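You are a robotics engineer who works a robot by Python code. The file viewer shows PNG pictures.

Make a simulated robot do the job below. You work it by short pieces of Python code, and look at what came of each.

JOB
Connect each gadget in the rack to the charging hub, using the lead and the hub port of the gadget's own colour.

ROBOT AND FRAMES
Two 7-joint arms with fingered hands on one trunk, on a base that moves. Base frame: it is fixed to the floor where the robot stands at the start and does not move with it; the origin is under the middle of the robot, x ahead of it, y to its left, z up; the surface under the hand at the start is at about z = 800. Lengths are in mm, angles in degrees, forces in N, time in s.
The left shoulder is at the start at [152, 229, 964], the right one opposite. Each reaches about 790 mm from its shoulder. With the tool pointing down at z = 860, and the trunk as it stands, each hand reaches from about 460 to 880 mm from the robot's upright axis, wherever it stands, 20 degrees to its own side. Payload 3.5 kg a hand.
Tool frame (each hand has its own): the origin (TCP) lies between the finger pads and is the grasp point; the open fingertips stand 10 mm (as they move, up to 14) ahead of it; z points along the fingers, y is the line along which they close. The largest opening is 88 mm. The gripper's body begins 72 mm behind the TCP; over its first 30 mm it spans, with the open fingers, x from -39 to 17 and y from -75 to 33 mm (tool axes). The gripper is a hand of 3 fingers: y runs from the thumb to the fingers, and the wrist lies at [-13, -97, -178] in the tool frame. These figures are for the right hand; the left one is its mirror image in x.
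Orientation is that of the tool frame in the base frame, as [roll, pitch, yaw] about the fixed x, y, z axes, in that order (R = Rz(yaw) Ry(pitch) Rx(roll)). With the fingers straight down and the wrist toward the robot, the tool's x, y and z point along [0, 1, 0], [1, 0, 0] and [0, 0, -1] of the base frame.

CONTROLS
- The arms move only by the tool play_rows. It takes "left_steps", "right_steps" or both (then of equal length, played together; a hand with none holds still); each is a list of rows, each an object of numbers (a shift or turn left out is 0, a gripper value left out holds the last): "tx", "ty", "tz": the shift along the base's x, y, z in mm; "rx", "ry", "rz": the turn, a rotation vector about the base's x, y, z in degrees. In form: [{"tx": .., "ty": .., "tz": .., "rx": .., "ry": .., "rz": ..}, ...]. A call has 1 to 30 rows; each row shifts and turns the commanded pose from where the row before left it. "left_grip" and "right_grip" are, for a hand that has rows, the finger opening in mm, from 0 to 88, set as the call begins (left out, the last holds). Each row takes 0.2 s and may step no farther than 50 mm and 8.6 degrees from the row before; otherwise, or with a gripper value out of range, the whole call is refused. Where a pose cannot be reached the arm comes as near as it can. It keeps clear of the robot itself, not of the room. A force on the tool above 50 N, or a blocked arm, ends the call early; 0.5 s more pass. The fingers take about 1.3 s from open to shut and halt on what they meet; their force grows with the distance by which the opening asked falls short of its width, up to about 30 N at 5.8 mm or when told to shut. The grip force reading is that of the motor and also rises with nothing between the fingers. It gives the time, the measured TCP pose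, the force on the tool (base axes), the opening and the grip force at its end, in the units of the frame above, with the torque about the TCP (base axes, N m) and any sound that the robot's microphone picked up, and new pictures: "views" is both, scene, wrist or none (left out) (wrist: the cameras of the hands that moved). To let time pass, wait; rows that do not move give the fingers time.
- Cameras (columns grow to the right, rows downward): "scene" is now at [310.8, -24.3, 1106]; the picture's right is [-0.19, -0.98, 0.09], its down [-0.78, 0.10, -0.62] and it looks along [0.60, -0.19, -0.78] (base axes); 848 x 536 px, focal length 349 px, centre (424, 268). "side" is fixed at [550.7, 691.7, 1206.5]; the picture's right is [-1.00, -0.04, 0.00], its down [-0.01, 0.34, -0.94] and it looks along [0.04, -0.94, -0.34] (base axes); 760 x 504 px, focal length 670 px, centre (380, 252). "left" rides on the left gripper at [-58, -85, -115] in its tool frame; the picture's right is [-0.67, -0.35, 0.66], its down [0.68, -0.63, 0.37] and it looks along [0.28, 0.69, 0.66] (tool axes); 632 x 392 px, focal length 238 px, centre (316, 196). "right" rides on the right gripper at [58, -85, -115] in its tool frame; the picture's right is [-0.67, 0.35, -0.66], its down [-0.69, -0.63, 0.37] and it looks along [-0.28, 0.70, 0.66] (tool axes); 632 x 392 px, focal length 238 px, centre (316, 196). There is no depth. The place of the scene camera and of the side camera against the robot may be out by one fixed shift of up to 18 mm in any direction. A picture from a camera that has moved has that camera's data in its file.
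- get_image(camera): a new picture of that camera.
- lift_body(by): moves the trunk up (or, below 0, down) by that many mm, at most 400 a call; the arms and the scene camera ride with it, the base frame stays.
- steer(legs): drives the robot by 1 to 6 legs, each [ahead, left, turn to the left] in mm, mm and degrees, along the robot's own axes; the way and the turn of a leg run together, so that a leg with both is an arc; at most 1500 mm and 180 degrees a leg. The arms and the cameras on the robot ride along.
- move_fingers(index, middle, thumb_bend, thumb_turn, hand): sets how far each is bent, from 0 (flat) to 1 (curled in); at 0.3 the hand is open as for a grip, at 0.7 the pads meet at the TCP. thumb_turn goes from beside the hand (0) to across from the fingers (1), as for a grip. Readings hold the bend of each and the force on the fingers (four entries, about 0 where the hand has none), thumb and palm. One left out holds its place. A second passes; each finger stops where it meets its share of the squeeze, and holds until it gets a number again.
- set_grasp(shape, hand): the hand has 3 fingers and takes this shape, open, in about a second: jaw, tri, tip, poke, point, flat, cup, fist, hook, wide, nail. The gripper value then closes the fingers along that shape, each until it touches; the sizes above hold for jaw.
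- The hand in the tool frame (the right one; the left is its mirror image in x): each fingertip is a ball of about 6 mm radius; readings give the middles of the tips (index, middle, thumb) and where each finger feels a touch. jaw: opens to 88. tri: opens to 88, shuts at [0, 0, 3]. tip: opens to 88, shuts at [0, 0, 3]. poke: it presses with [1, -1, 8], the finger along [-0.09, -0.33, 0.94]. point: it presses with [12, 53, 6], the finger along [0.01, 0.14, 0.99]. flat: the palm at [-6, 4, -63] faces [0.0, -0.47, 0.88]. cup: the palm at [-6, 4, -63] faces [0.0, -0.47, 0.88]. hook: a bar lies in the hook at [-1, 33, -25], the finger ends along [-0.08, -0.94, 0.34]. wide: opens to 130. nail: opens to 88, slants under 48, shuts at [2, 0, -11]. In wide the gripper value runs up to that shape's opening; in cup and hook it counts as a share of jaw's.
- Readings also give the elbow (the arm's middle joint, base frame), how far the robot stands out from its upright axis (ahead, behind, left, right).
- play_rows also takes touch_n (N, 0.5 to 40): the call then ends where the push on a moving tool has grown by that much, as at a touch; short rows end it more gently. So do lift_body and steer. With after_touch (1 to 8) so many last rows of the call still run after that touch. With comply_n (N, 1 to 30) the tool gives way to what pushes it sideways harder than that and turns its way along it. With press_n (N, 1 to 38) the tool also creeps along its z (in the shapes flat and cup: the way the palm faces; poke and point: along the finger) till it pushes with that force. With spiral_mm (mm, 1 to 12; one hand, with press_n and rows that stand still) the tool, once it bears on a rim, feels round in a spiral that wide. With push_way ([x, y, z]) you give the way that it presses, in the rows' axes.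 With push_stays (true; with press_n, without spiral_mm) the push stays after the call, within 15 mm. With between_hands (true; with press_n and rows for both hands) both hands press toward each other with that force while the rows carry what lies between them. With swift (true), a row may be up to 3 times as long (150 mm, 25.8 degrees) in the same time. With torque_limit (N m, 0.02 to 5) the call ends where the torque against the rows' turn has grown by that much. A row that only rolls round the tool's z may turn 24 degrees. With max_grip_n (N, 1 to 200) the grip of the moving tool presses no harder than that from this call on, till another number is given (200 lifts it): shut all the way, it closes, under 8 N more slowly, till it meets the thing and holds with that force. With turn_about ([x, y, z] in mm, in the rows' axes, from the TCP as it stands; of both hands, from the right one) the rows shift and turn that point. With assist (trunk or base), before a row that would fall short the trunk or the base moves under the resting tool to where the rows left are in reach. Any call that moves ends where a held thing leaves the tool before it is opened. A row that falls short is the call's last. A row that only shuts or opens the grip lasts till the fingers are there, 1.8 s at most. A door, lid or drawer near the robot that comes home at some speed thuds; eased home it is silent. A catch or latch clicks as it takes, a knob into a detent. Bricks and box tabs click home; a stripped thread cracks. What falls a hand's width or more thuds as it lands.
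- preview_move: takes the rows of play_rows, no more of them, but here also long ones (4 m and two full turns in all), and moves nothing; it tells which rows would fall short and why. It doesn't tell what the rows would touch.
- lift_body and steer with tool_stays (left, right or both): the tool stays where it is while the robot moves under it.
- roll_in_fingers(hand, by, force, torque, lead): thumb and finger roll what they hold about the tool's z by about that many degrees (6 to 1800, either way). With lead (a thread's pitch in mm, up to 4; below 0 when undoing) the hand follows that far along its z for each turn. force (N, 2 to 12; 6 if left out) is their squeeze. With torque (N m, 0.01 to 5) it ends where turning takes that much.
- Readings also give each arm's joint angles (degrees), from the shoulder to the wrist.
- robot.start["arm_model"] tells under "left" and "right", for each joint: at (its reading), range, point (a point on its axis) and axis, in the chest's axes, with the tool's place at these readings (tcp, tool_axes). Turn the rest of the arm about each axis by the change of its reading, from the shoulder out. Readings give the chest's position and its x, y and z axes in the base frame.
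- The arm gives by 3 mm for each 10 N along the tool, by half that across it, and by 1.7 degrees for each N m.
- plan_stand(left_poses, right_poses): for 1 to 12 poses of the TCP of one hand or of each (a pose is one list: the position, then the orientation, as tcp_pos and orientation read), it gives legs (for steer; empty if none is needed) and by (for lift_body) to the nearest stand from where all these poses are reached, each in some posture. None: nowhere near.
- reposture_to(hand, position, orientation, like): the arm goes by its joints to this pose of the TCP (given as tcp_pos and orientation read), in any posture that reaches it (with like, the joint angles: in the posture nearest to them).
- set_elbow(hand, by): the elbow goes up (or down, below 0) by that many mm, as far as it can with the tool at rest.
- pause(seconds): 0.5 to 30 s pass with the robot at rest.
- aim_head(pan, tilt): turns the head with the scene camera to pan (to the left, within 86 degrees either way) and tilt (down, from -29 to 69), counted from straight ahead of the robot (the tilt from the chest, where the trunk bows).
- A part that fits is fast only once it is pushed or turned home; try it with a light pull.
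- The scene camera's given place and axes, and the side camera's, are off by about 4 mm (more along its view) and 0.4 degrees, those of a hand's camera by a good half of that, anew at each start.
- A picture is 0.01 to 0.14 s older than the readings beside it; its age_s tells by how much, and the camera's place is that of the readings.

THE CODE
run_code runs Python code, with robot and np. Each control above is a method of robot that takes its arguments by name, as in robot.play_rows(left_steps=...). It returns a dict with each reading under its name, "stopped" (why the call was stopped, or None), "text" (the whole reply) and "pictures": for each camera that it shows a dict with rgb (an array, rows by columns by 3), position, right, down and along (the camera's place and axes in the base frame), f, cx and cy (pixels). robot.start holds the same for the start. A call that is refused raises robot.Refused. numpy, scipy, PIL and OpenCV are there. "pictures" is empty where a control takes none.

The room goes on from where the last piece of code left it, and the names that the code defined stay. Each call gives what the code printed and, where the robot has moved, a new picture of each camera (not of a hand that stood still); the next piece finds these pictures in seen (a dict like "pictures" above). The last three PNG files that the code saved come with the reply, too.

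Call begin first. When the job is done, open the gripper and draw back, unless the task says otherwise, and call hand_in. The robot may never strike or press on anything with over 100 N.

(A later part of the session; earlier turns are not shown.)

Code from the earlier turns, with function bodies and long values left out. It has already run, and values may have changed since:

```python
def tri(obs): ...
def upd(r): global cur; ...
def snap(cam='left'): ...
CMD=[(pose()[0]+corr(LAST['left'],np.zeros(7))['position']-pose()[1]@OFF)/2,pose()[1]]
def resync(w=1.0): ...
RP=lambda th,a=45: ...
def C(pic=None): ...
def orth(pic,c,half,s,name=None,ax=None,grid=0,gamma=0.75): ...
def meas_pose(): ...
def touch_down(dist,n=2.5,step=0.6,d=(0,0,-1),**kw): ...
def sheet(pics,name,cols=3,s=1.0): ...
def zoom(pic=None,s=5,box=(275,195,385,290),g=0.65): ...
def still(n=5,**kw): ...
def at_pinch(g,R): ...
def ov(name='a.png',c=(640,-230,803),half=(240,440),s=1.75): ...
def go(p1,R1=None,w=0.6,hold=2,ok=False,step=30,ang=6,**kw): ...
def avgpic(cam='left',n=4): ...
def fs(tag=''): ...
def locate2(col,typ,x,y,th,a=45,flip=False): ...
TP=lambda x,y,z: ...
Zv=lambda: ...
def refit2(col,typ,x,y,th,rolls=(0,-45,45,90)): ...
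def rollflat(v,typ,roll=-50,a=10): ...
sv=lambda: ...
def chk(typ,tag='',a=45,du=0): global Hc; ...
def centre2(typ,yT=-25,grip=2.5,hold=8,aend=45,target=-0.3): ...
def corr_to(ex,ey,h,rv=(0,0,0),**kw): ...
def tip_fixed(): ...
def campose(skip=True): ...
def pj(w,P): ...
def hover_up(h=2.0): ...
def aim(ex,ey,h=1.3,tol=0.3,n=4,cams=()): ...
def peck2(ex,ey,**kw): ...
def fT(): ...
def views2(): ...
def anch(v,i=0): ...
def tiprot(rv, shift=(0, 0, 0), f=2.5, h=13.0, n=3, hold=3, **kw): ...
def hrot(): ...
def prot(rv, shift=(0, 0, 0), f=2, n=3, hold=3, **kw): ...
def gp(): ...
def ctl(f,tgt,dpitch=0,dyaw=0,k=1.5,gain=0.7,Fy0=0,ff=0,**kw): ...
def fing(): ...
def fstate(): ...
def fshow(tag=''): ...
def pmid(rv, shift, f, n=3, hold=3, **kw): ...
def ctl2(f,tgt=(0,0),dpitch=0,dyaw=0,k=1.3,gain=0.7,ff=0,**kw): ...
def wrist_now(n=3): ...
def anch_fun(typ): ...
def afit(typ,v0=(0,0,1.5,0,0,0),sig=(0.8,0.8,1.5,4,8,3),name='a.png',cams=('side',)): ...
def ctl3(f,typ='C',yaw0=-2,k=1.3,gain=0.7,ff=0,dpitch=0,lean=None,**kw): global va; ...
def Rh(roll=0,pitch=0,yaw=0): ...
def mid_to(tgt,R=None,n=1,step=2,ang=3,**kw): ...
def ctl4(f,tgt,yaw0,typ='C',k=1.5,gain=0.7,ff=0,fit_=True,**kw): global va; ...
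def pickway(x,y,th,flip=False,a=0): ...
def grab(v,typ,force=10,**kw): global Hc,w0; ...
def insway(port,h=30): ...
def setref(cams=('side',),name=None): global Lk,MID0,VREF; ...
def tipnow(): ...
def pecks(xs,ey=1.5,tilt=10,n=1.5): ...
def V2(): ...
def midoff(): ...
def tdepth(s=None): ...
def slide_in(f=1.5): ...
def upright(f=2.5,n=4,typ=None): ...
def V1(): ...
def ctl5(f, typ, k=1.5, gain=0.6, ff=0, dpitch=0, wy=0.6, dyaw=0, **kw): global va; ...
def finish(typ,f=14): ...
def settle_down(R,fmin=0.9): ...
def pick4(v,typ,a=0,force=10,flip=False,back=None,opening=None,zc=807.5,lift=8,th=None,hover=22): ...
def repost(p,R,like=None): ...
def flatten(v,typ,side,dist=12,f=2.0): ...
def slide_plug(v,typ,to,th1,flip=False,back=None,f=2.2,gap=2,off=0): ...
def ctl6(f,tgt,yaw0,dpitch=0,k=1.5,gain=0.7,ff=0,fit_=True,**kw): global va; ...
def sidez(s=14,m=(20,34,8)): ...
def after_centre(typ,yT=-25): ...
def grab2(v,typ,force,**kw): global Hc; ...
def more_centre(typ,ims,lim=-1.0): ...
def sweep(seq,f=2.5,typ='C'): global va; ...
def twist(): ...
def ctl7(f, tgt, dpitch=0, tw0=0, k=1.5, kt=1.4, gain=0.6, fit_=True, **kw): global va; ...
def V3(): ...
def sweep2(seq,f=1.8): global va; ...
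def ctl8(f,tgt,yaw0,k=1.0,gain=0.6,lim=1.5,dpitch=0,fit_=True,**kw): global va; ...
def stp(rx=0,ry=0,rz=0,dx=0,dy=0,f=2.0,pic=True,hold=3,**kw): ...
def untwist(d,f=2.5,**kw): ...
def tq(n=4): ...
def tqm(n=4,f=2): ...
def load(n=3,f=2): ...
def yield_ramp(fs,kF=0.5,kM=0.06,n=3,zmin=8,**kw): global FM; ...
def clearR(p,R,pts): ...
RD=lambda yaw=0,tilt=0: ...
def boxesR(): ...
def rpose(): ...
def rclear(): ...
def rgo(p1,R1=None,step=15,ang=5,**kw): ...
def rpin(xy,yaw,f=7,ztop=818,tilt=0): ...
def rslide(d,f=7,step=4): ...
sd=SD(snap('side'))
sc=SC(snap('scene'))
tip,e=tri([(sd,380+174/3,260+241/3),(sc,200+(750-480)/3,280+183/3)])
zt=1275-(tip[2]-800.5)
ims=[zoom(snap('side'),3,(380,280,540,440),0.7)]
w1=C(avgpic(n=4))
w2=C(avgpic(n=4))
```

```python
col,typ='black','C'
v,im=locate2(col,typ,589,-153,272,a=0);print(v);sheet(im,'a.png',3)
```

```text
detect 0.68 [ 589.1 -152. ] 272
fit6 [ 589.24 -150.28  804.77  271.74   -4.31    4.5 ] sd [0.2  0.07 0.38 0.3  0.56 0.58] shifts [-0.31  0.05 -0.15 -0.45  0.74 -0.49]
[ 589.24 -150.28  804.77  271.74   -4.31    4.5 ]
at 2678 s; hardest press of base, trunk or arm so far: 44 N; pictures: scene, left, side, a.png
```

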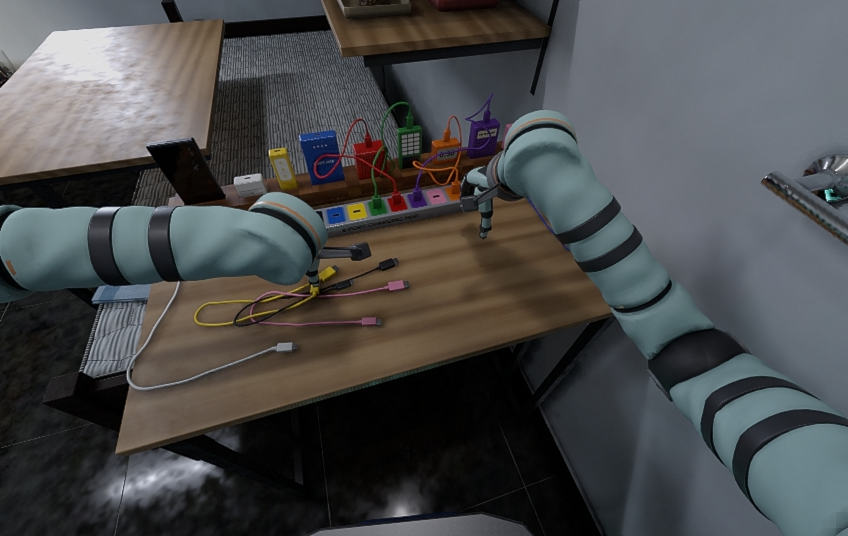

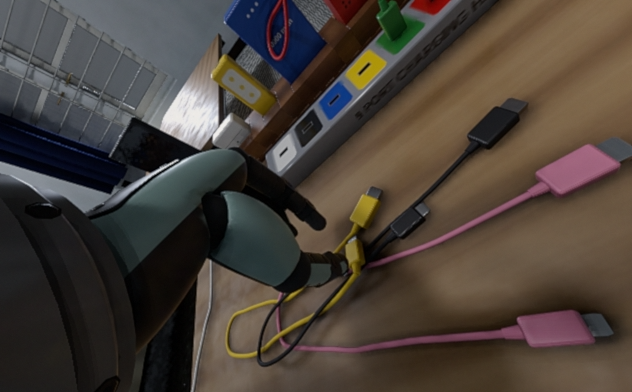

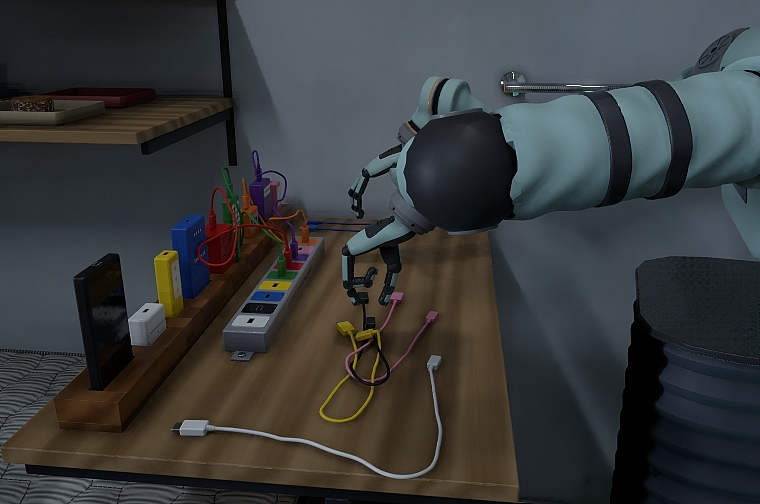

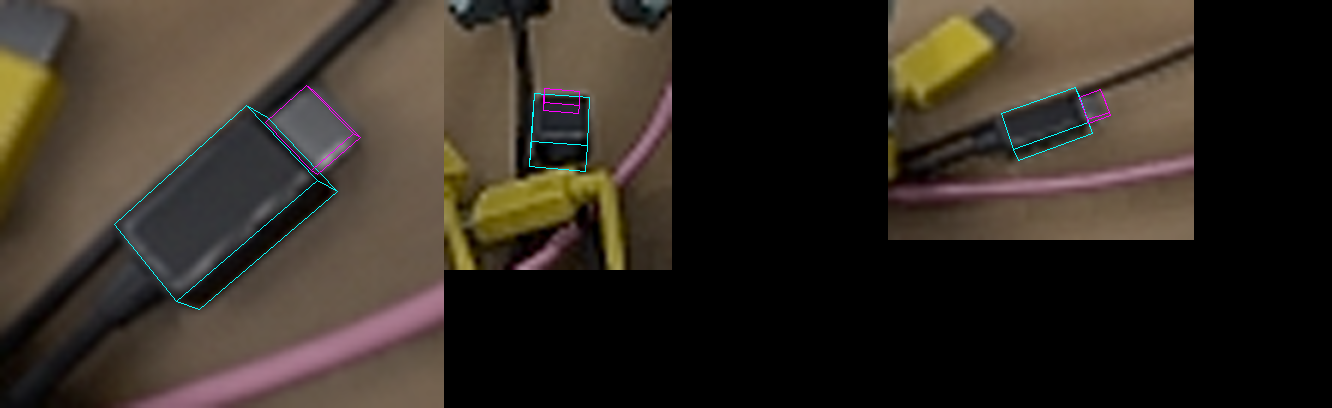

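```python
try:
    ims=grab2(v,'C',7,opening=17.5)
except RuntimeError as e:
    print(e);ims=[Zv()]
sheet(ims+[zoom(snap('side'),6,(320,280,420,370),0.6)],'a.png',2)
```

```text
down: pinch z 808.4 [0.08, 0.15, 1.36] [0.0, 0.0, 0.0, 0.1, 0.1, 0.0]
shut t 2689.3 ff 8.3 11.1 gf 7.3 w 0.2 tips [-0.9, 6.5, 3.8] [1.1, -13.7, 4.3] bend [0.64, 1.0, 0.7, 1.0]
lifted t 2690.2 ff 10.1 10.2 gf 6.9 w 0.2 tips [-0.9, 6.5, 3.8] [1.1, -13.7, 4.3] bend [0.64, 1.0, 0.7, 1.0]
hand [ 0.4 -2.6 -5.1 -7.2 -2.5 -0.2] [[-0.9, 6.5, 3.8], [7.1, -2.4, -48.3], [1.1, -13.7, 4.3]]
wait t 2691.7 ff 10.2 gf 7.4 w 0.2 hand [ 0.5 -2.7 -5.  -7.4 -2.1 -0.5] tips [-0.9, 6.5, 3.8] [1.1, -13.7, 4.3]
wait t 2692.6 ff 10.1 gf 7.0 w 0.2 hand [ 0.6 -2.8 -4.9 -7.6 -2.9 -1.3] tips [-0.9, 6.5, 3.8] [1.1, -13.7, 4.3]
at 2693 s; hardest press of base, trunk or arm so far: 44 N; pictures: scene, left, side, a.png
```

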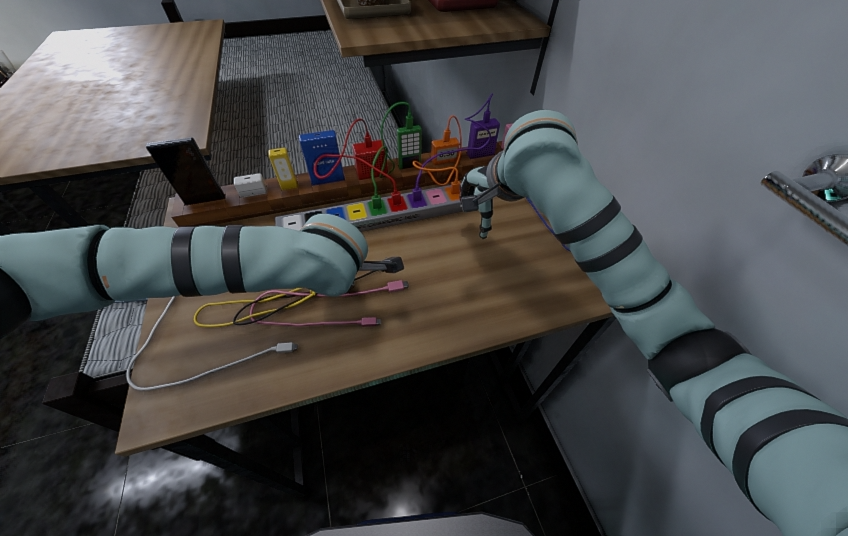

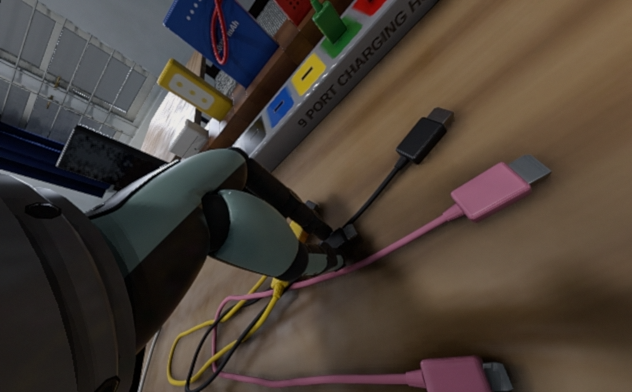

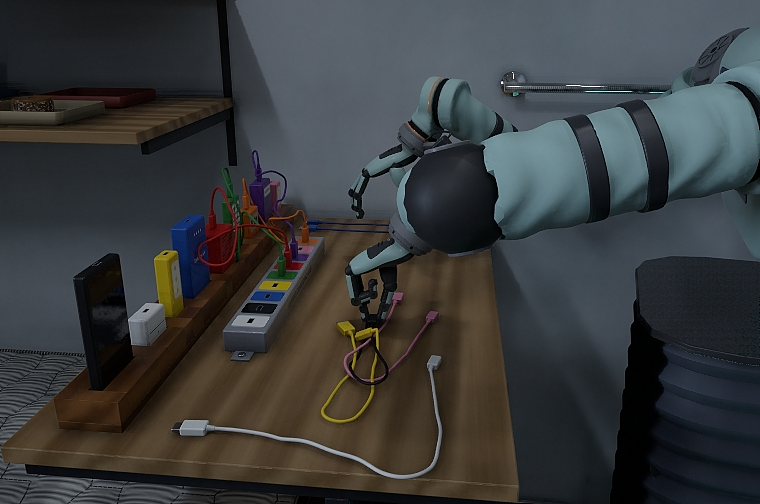

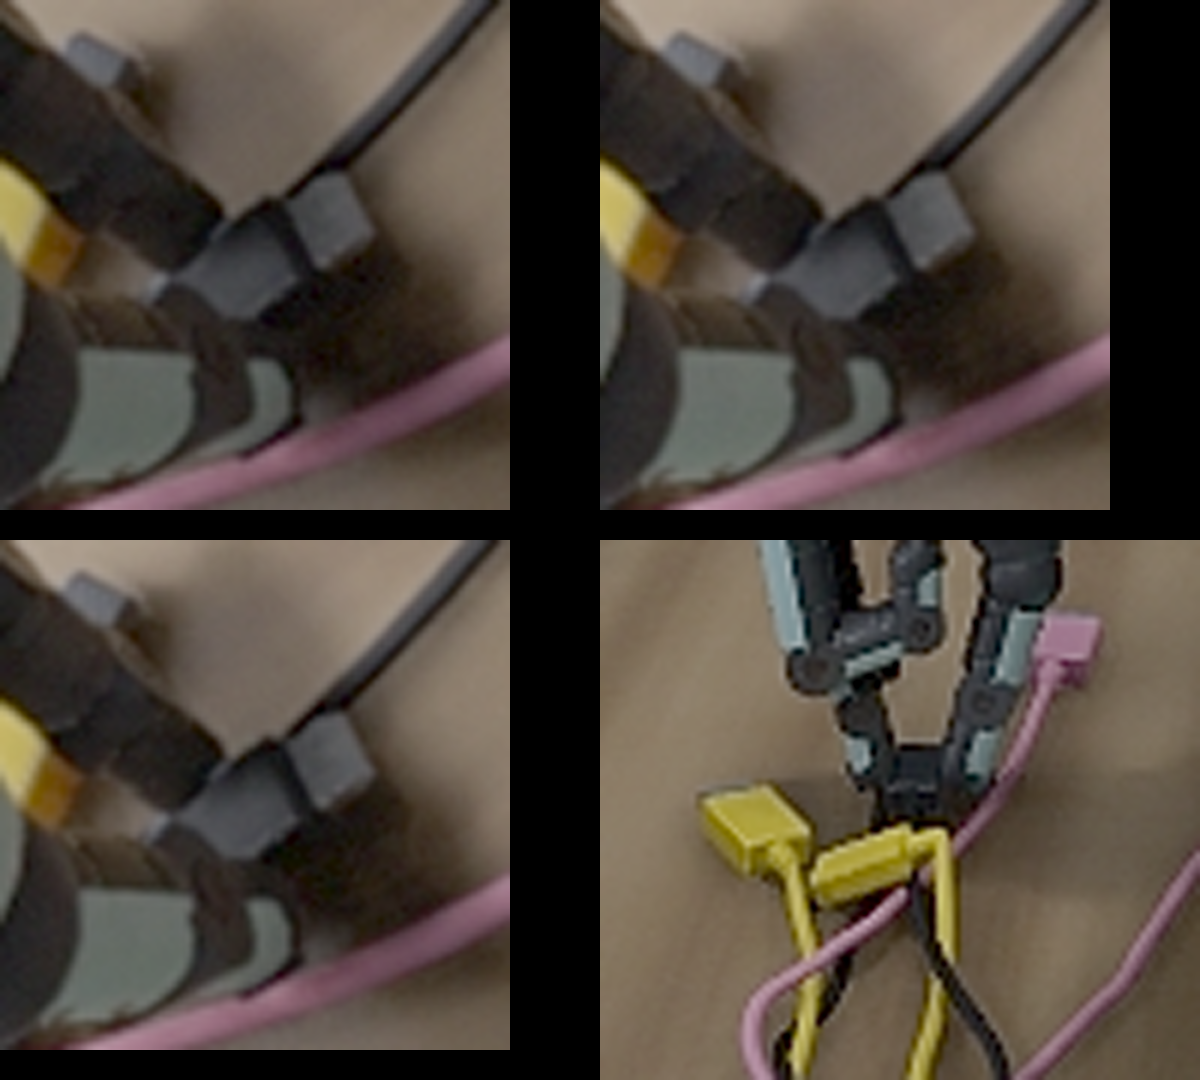

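```python
go(*at_pinch([590,-140,830],RP(268,0)),step=5);fs()
go(*at_pinch([640,-120,845],RP(255,0)),step=7);chk('C','',0)
ims=[zoom(snap('side'),5,(290,270,430,430),0.6)]
go(*at_pinch([655,-50,885],RP(225,0)),step=8);chk('C','',0)
ims.append(zoom(snap('side'),5,(290,270,430,430),0.6))
sheet(ims+[ov(None,c=(600,-60,803),half=(120,190),s=2)],'a.png',2)
```

```text
t 2693.9 ff 10.2 10.2 gf 6.8 w 0.2 tips [-0.9, 6.5, 3.8] [1.1, -13.7, 4.3] bend [0.64, 1.0, 0.7, 1.0]
 t 2696.7 ff 10.2 gf 6.9 w 0.2 hand [ -0.   -2.7  -4.1 -10.9   1.2   1.7] tips [-0.9, 6.5, 3.8] [1.1, -13.7, 4.3]
 t 2700.1 ff 10.3 gf 6.7 w 0.2 hand [  0.3  -2.7  -4.1 -12.5   1.    2.3] tips [-0.9, 6.5, 3.8] [1.1, -13.7, 4.3]
at 2700 s; hardest press of base, trunk or arm so far: 44 N; pictures: scene, left, side, a.png
```

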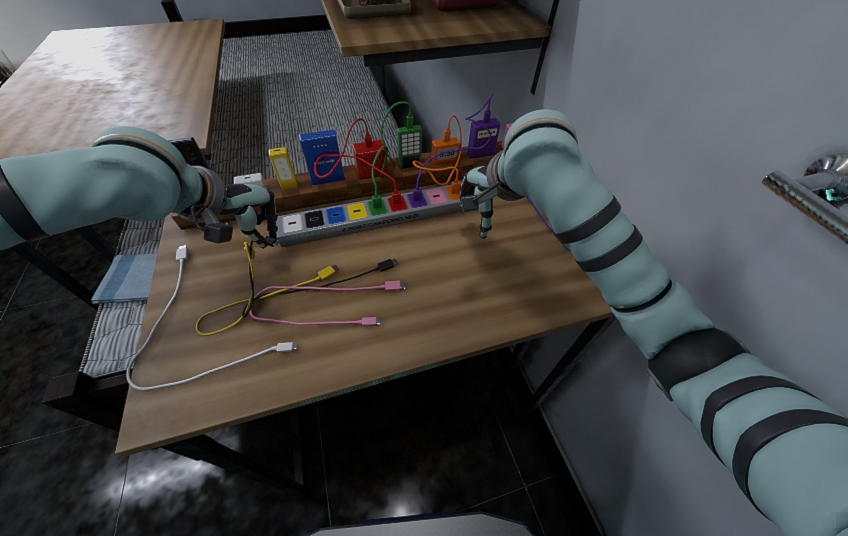

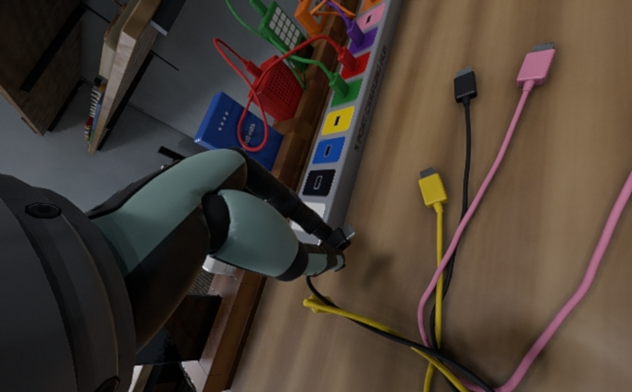

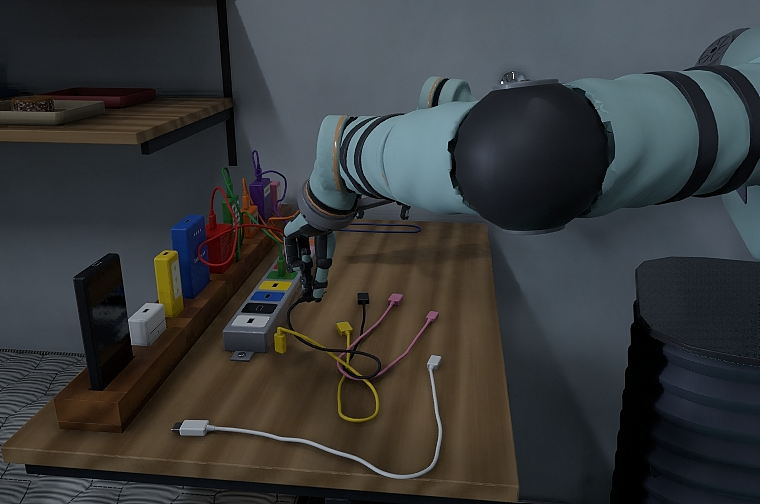

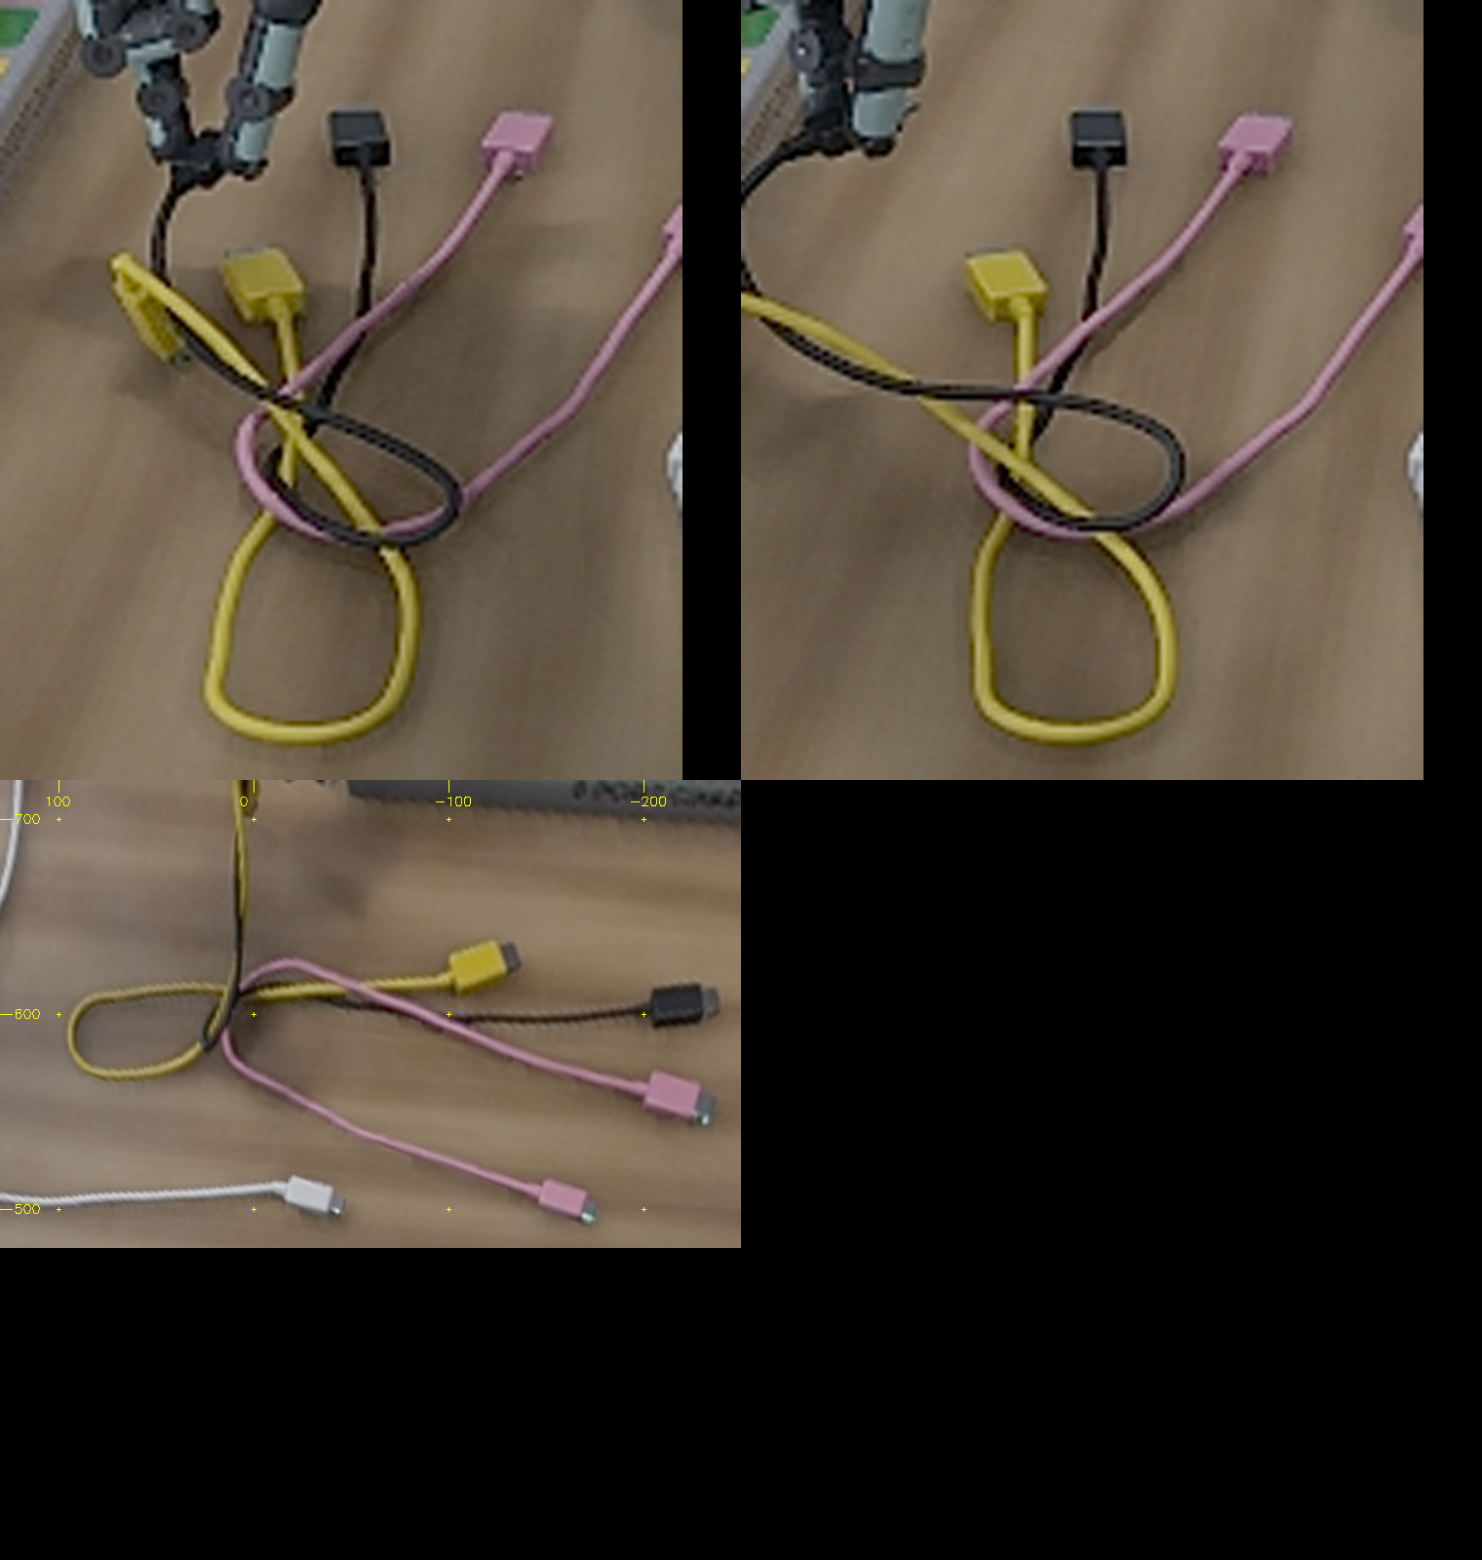

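```python
ims=[]
for g,th in (([630,-10,940],215),([600,40,985],205)):
    go(*at_pinch(g,RP(th,0)),step=8);chk('C','',0);ims.append(zoom(snap('side'),3,(240,180,460,440),0.6))
sheet(ims+[zoom(snap('scene'),3,(130,170,390,390),0.6),zoom(snap('left'),2.5,(260,130,570,392),0.6)],'a.png',2)
```

```text
t 2703.4 ff 10.5 gf 6.9 w 0.2 hand [  0.2  -2.6  -3.9 -15.2   3.4   3. ] tips [-1.6, 7.1, 4.9] [1.1, -13.7, 4.3]
 t 2706.5 ff 10.7 gf 7.1 w 0.2 hand [  0.3  -2.4  -4.  -15.    1.    3.5] tips [-1.2, 8.4, 4.7] [1.3, -11.7, 5.0]
at 2707 s; hardest press of base, trunk or arm so far: 44 N; pictures: scene, left, side, a.png
```

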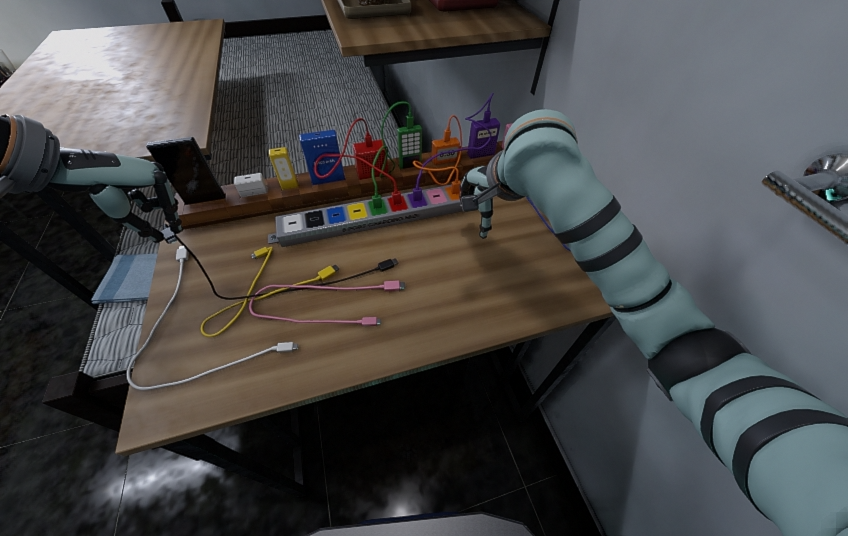

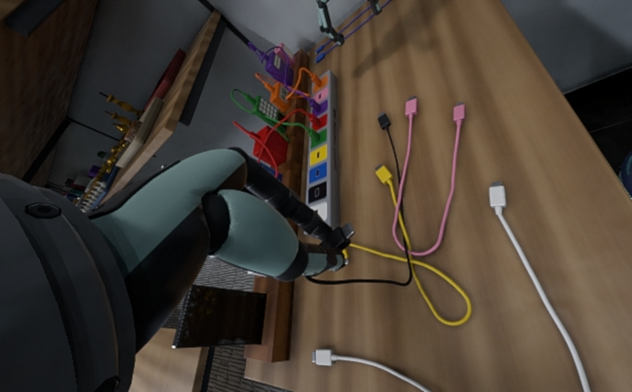

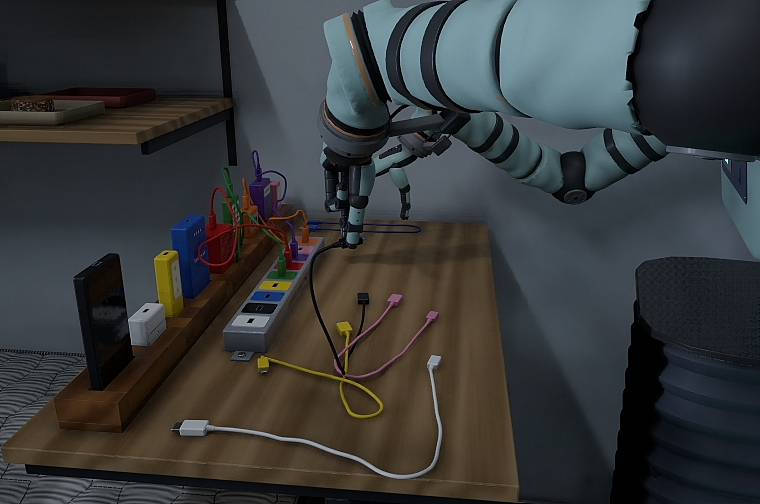

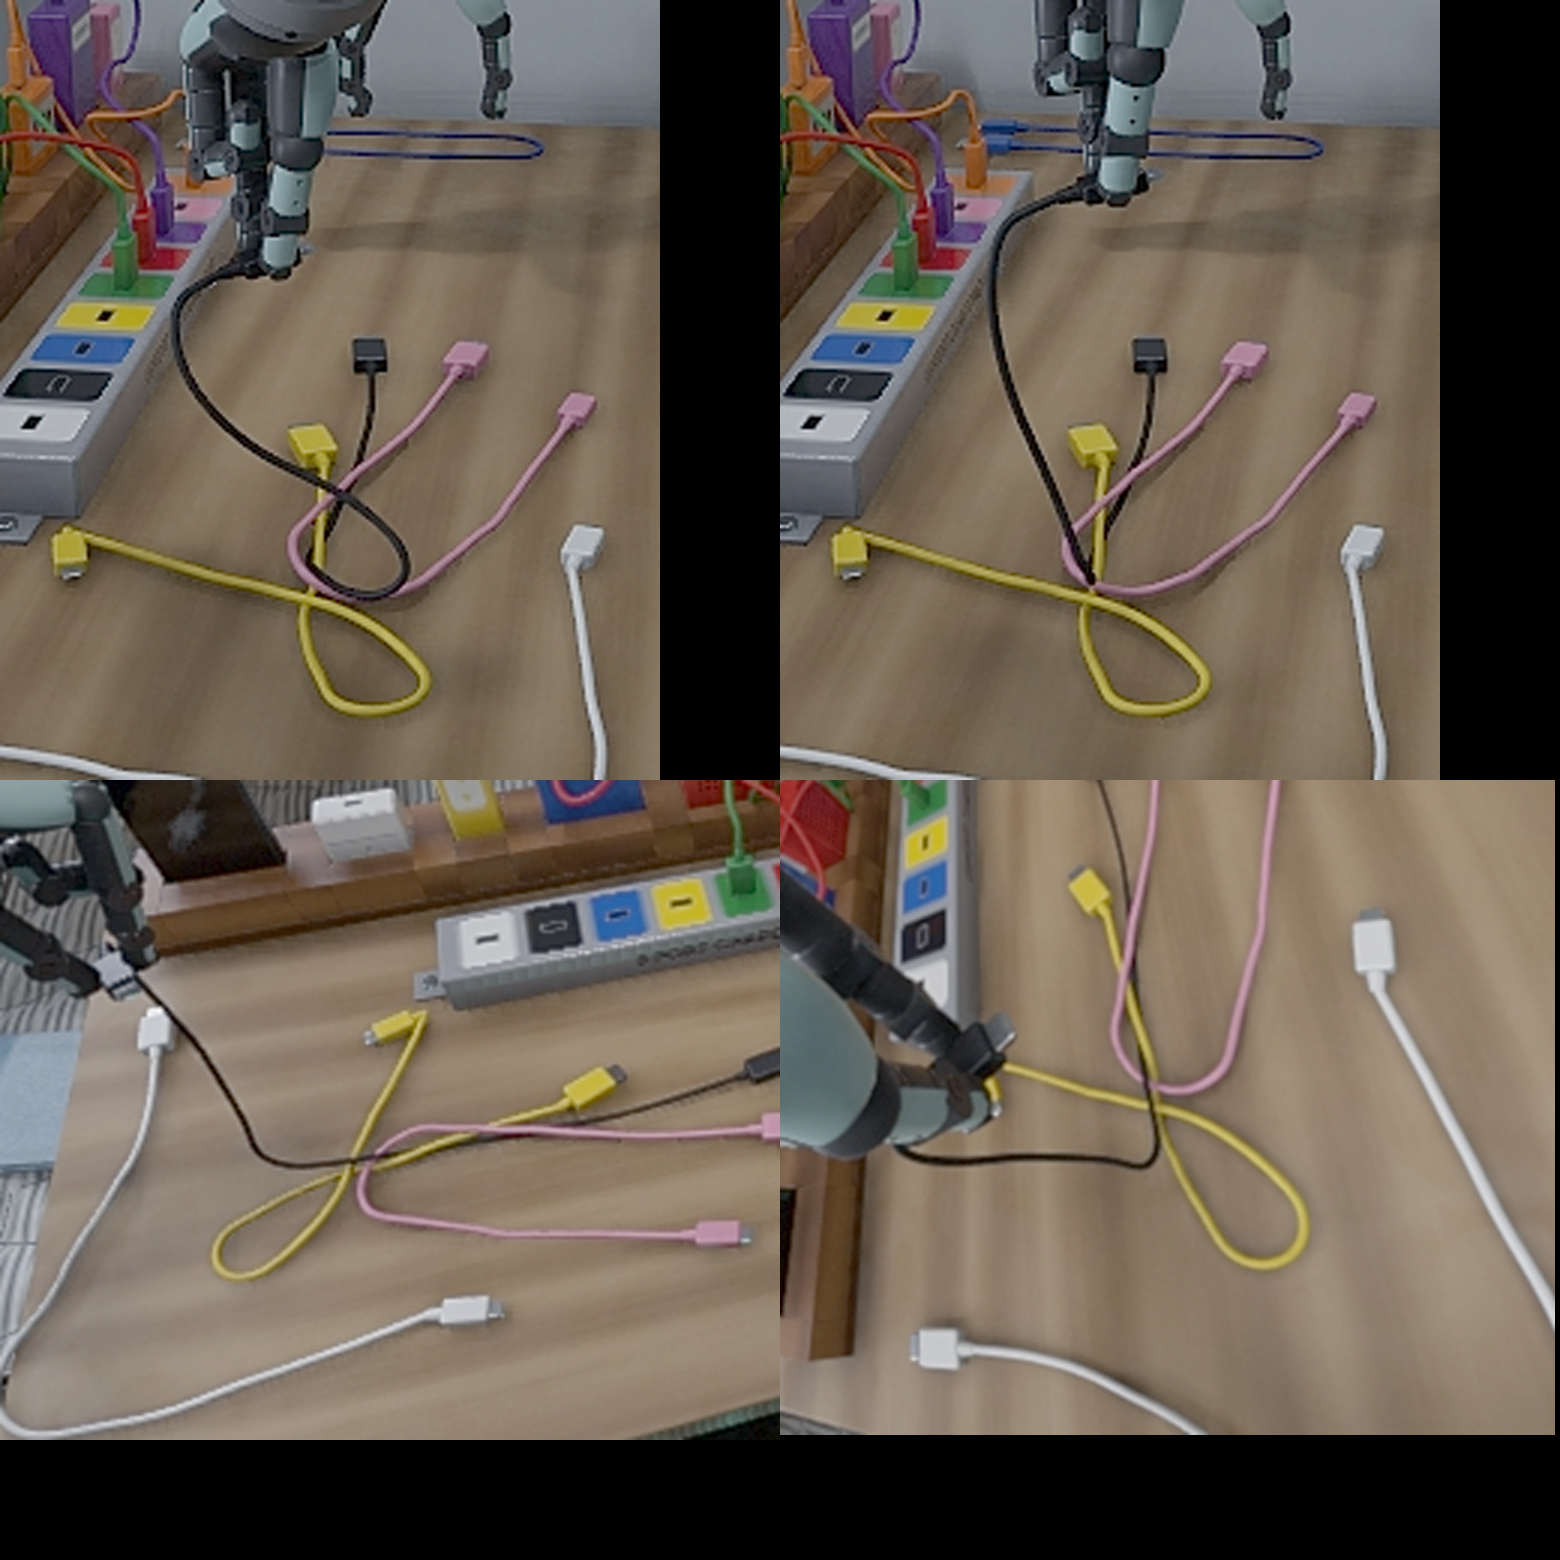

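```python
ims=[]
for g,th in (([600,-20,1040],205),([595,-30,1110],205),([595,-30,1180],205)):
    go(*at_pinch(g,RP(th,0)),step=7);v_=chk('C','',0);ims.append(zoom(snap('side'),3,(240,200,460,440),0.6))
    if v_[2]<-5.6: break
sheet(ims+[zoom(snap('scene'),3,(170,170,420,390),0.6)],'a.png',2)
```

```text
t 2709.7 ff 10.7 gf 6.8 w 0.2 hand [  0.6  -2.3  -3.9 -14.3  -3.9   2.2] tips [-1.2, 8.4, 4.7] [1.3, -11.7, 5.0]
 t 2713.0 ff 10.7 gf 7.5 w 0.2 hand [  0.5  -2.2  -4.1 -13.8  -6.3   1.4] tips [-1.2, 8.4, 4.7] [1.3, -11.7, 5.0]
STOPPED stopped in row 3 (left hand): the held thing left the tool; the commanded pose is now the measured one
Traceback (most recent call last):
  File "code381", line 3, in <module>
    go(*at_pinch(g,RP(th,0)),step=7);v_=chk('C','',0);ims.append(zoom(snap('side'),3,(240,200,460,440),0.6))
    ~~^^^^^^^^^^^^^^^^^^^^^^^^^^^^^^
  File "code80", line 15, in go
    raise RuntimeError('stopped: '+r['stopped'])
RuntimeError: stopped: stopped in row 3 (left hand): the held thing left the tool; the commanded pose is now the measured one
at 2715 s; hardest press of base, trunk or arm so far: 44 N; pictures: scene, left, side
```

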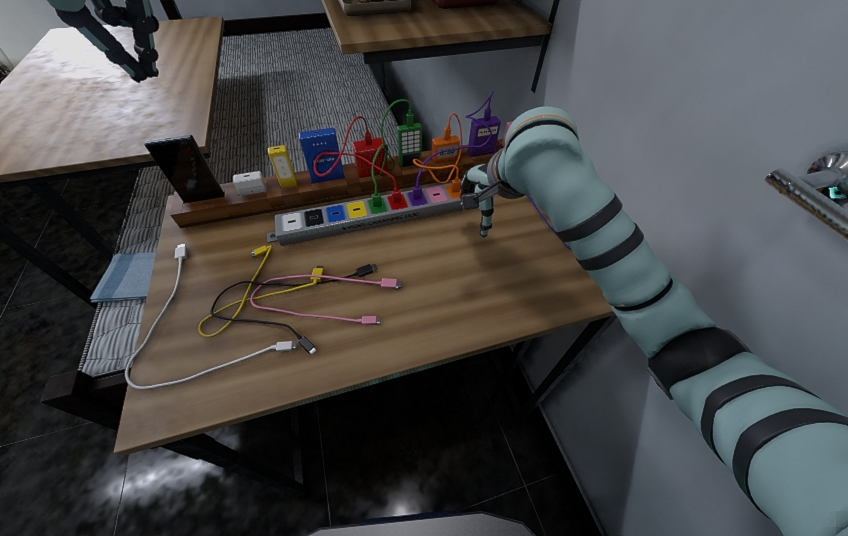

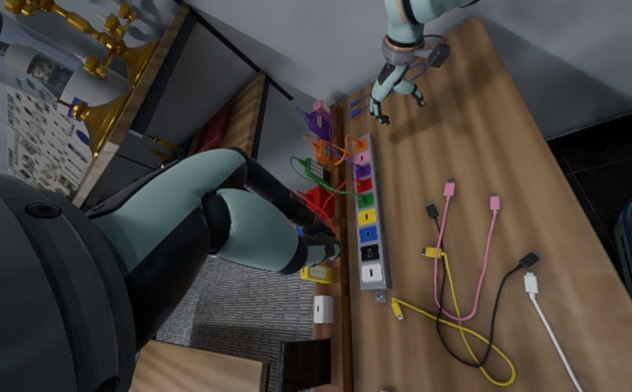

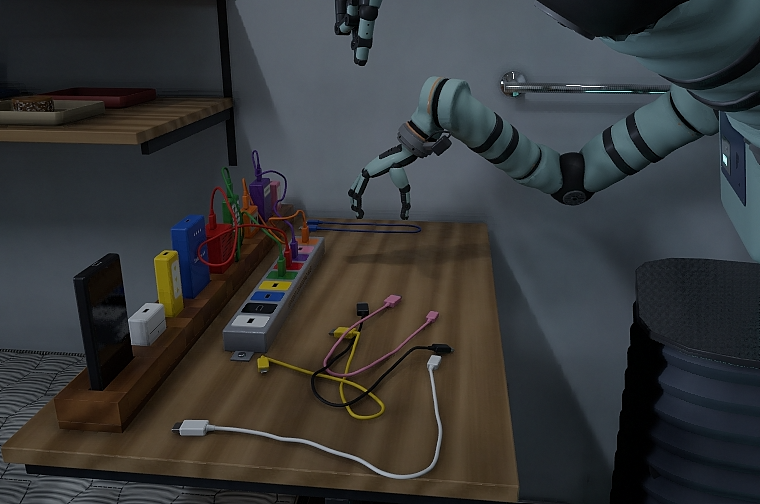

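```python
print(cur['text'][:600]);resync()
go(*at_pinch([640,-20,890],RP(205,0)),left_grip=22,max_grip_n=200)
w1=C(avgpic(n=4))
go(*at_pinch([650,-90,875],RP(190,0)))
w2=C(avgpic(n=4))
sheet([orth(w1,[590,-60,804],(110,170),4.4,None,grid=50,gamma=0.6)],'a.png',1)
sheet([orth(w2,[590,-80,804],(110,150),4.4,None,grid=50,gamma=0.6)],'b.png',1)
```

```text
time_s: 2715.4
left_tcp_pos: [595.1, -30.0, 1159.9]
left_orientation: [-179.7, -0.1, 25.2]
left_ft_force: [0.0, -0.2, -0.8]
left_wrist_torque: [0.01, -0.01, -0.03]
left_width: 0.2
left_grasp_force: 7.5
left_shape: tip
left_bend: [0.71, 1.0, 0.7, 1.0]
left_finger forces: [0.0, 0.0, 0.0, 0.1, 0.0, 0.0]
left_fingertips: [[-1.4, 1.9, 2.9], [7.1, -2.4, -48.3], [-1.1, -5.7, 2.5]]
left_joint angles: [105.7, 79.8, -62.1, 101.4, 136.4, -86.1, 27.3]
left_elbow: [433.5, 296.6, 1234.7]
right_tcp_pos: [582.0, -370.4, 890.5]
right_orientation: [180.0, 0.0, 85.2]
right_ft_force: [0.4, -0.6, 0.5]
right_wrist_
at 2720 s; hardest press of base, trunk or arm so far: 44 N; pictures: scene, left, side, a.png, b.png
```

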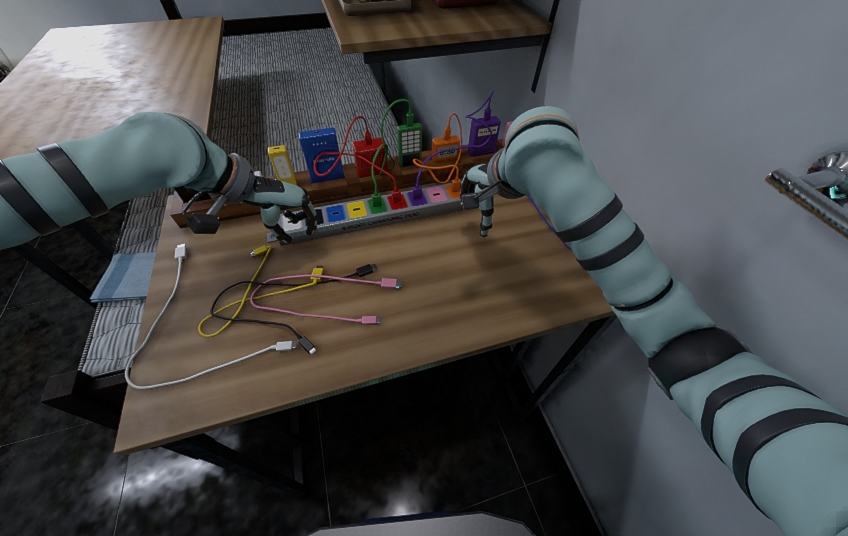

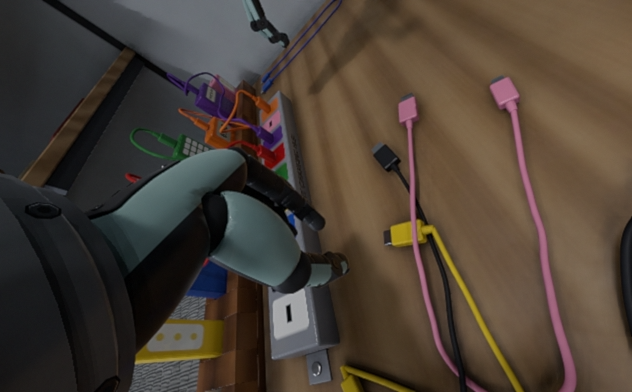

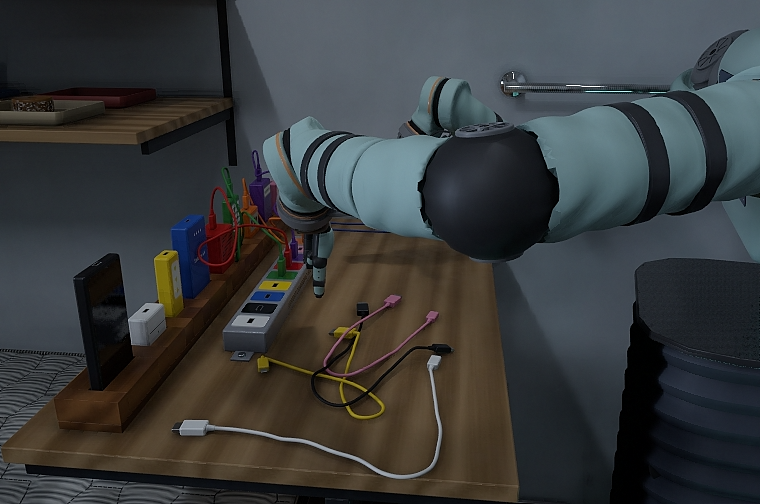

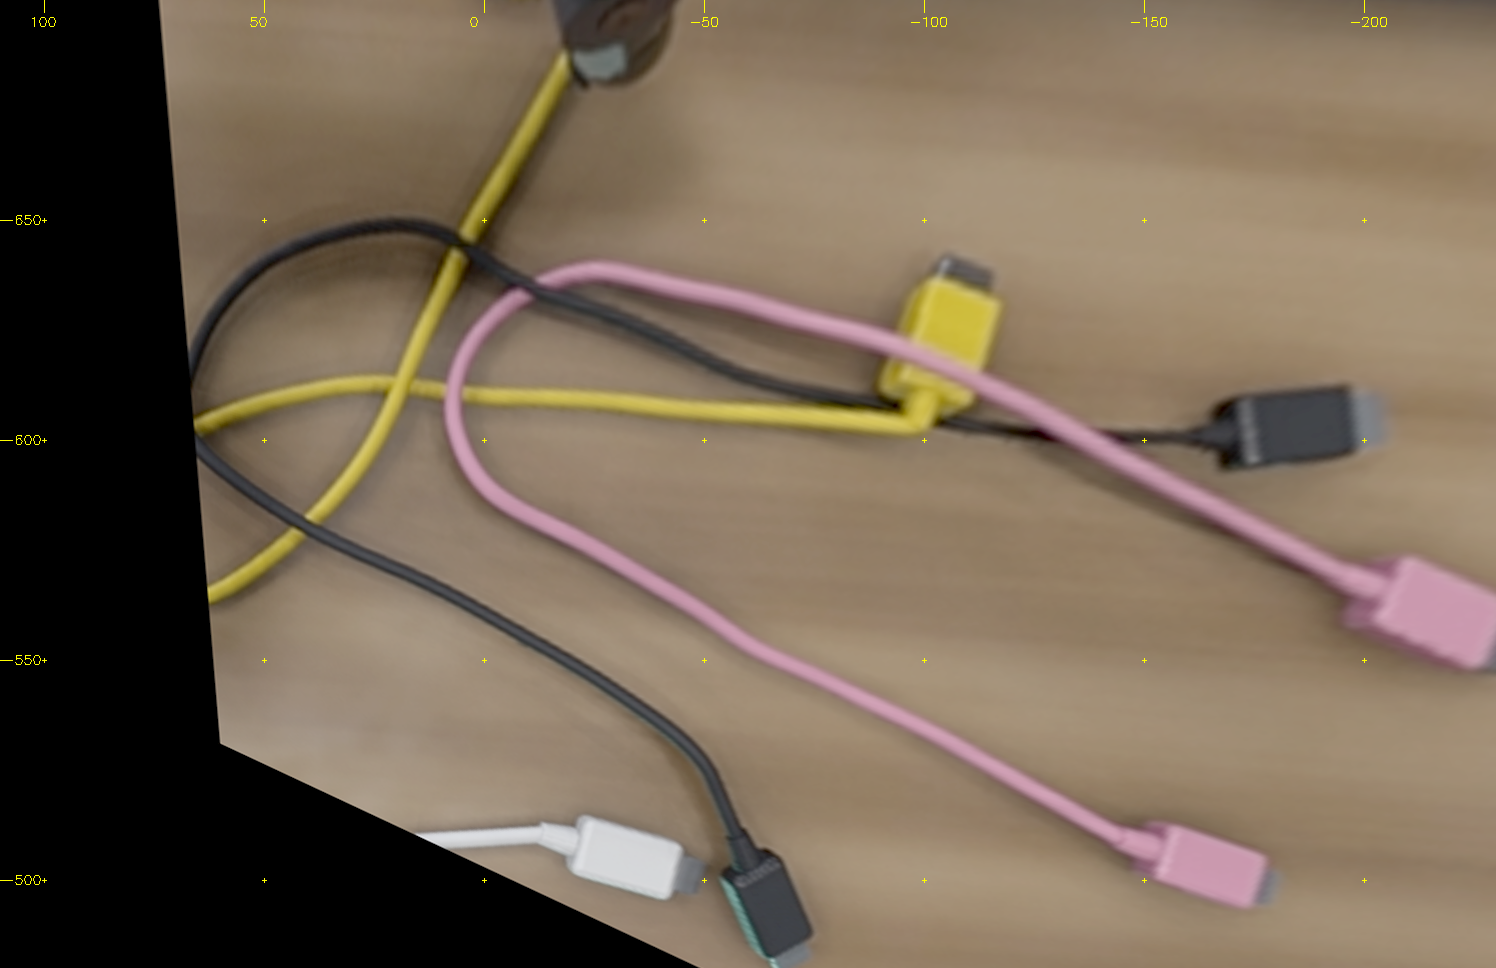

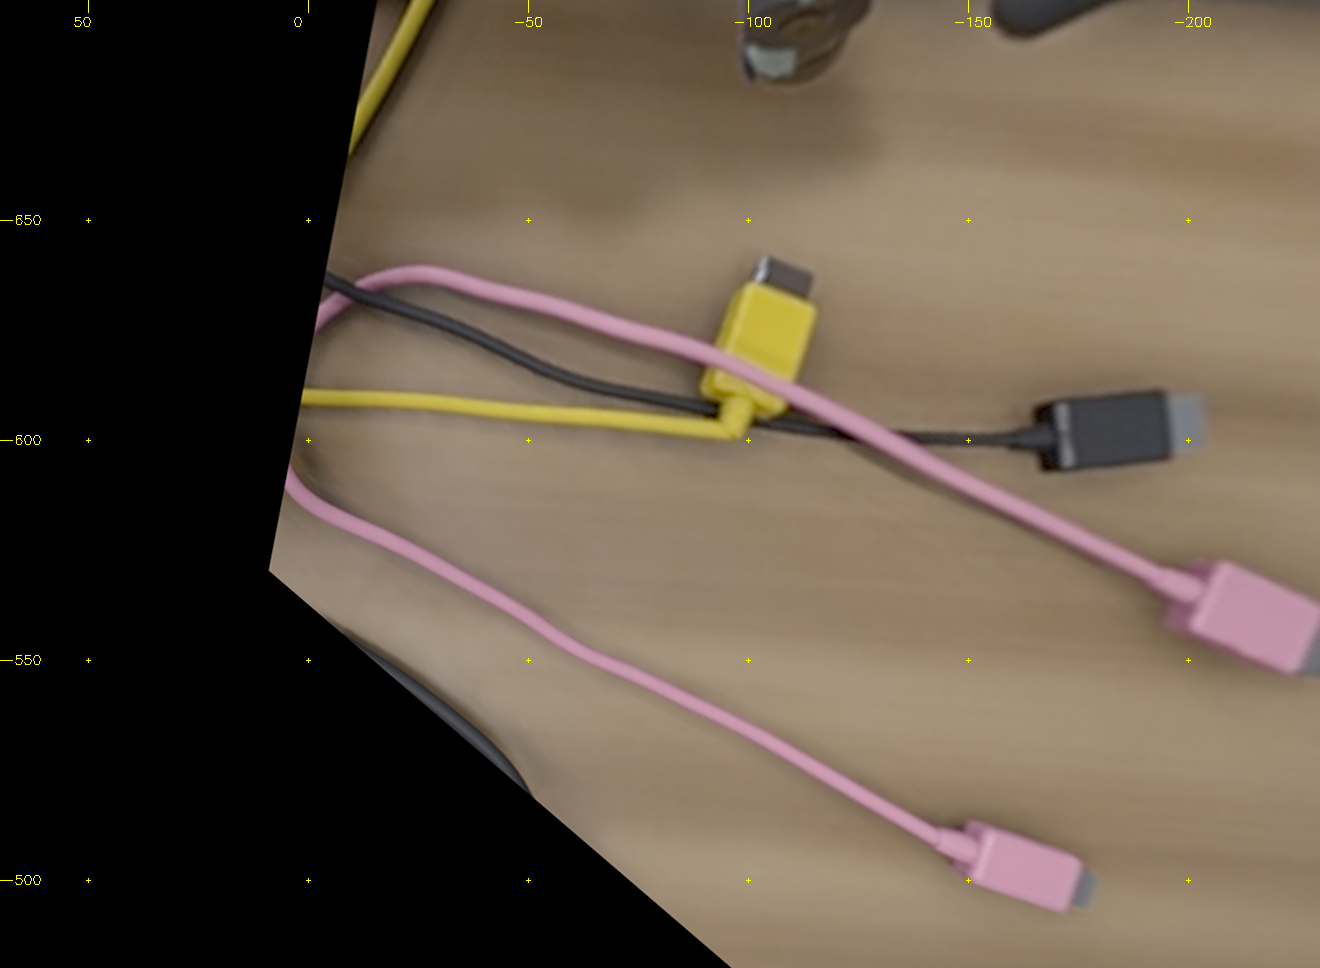

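```python
v,im=locate2('black','C',484,-67,205,a=0);print(v);sheet(im,'a.png',3)
```

```text
detect 0.86 [485.9 -66.2] 200
fit6 [486.27 -66.98 804.22 205.61   6.92  -2.47] sd [0.17 0.23 0.46 0.44 0.67 0.8 ] shifts [0.32 0.16 0.07 0.16 1.44 0.21]
[486.27 -66.98 804.22 205.61   6.92  -2.47]
at 2722 s; hardest press of base, trunk or arm so far: 44 N; pictures: scene, left, side, a.png
```

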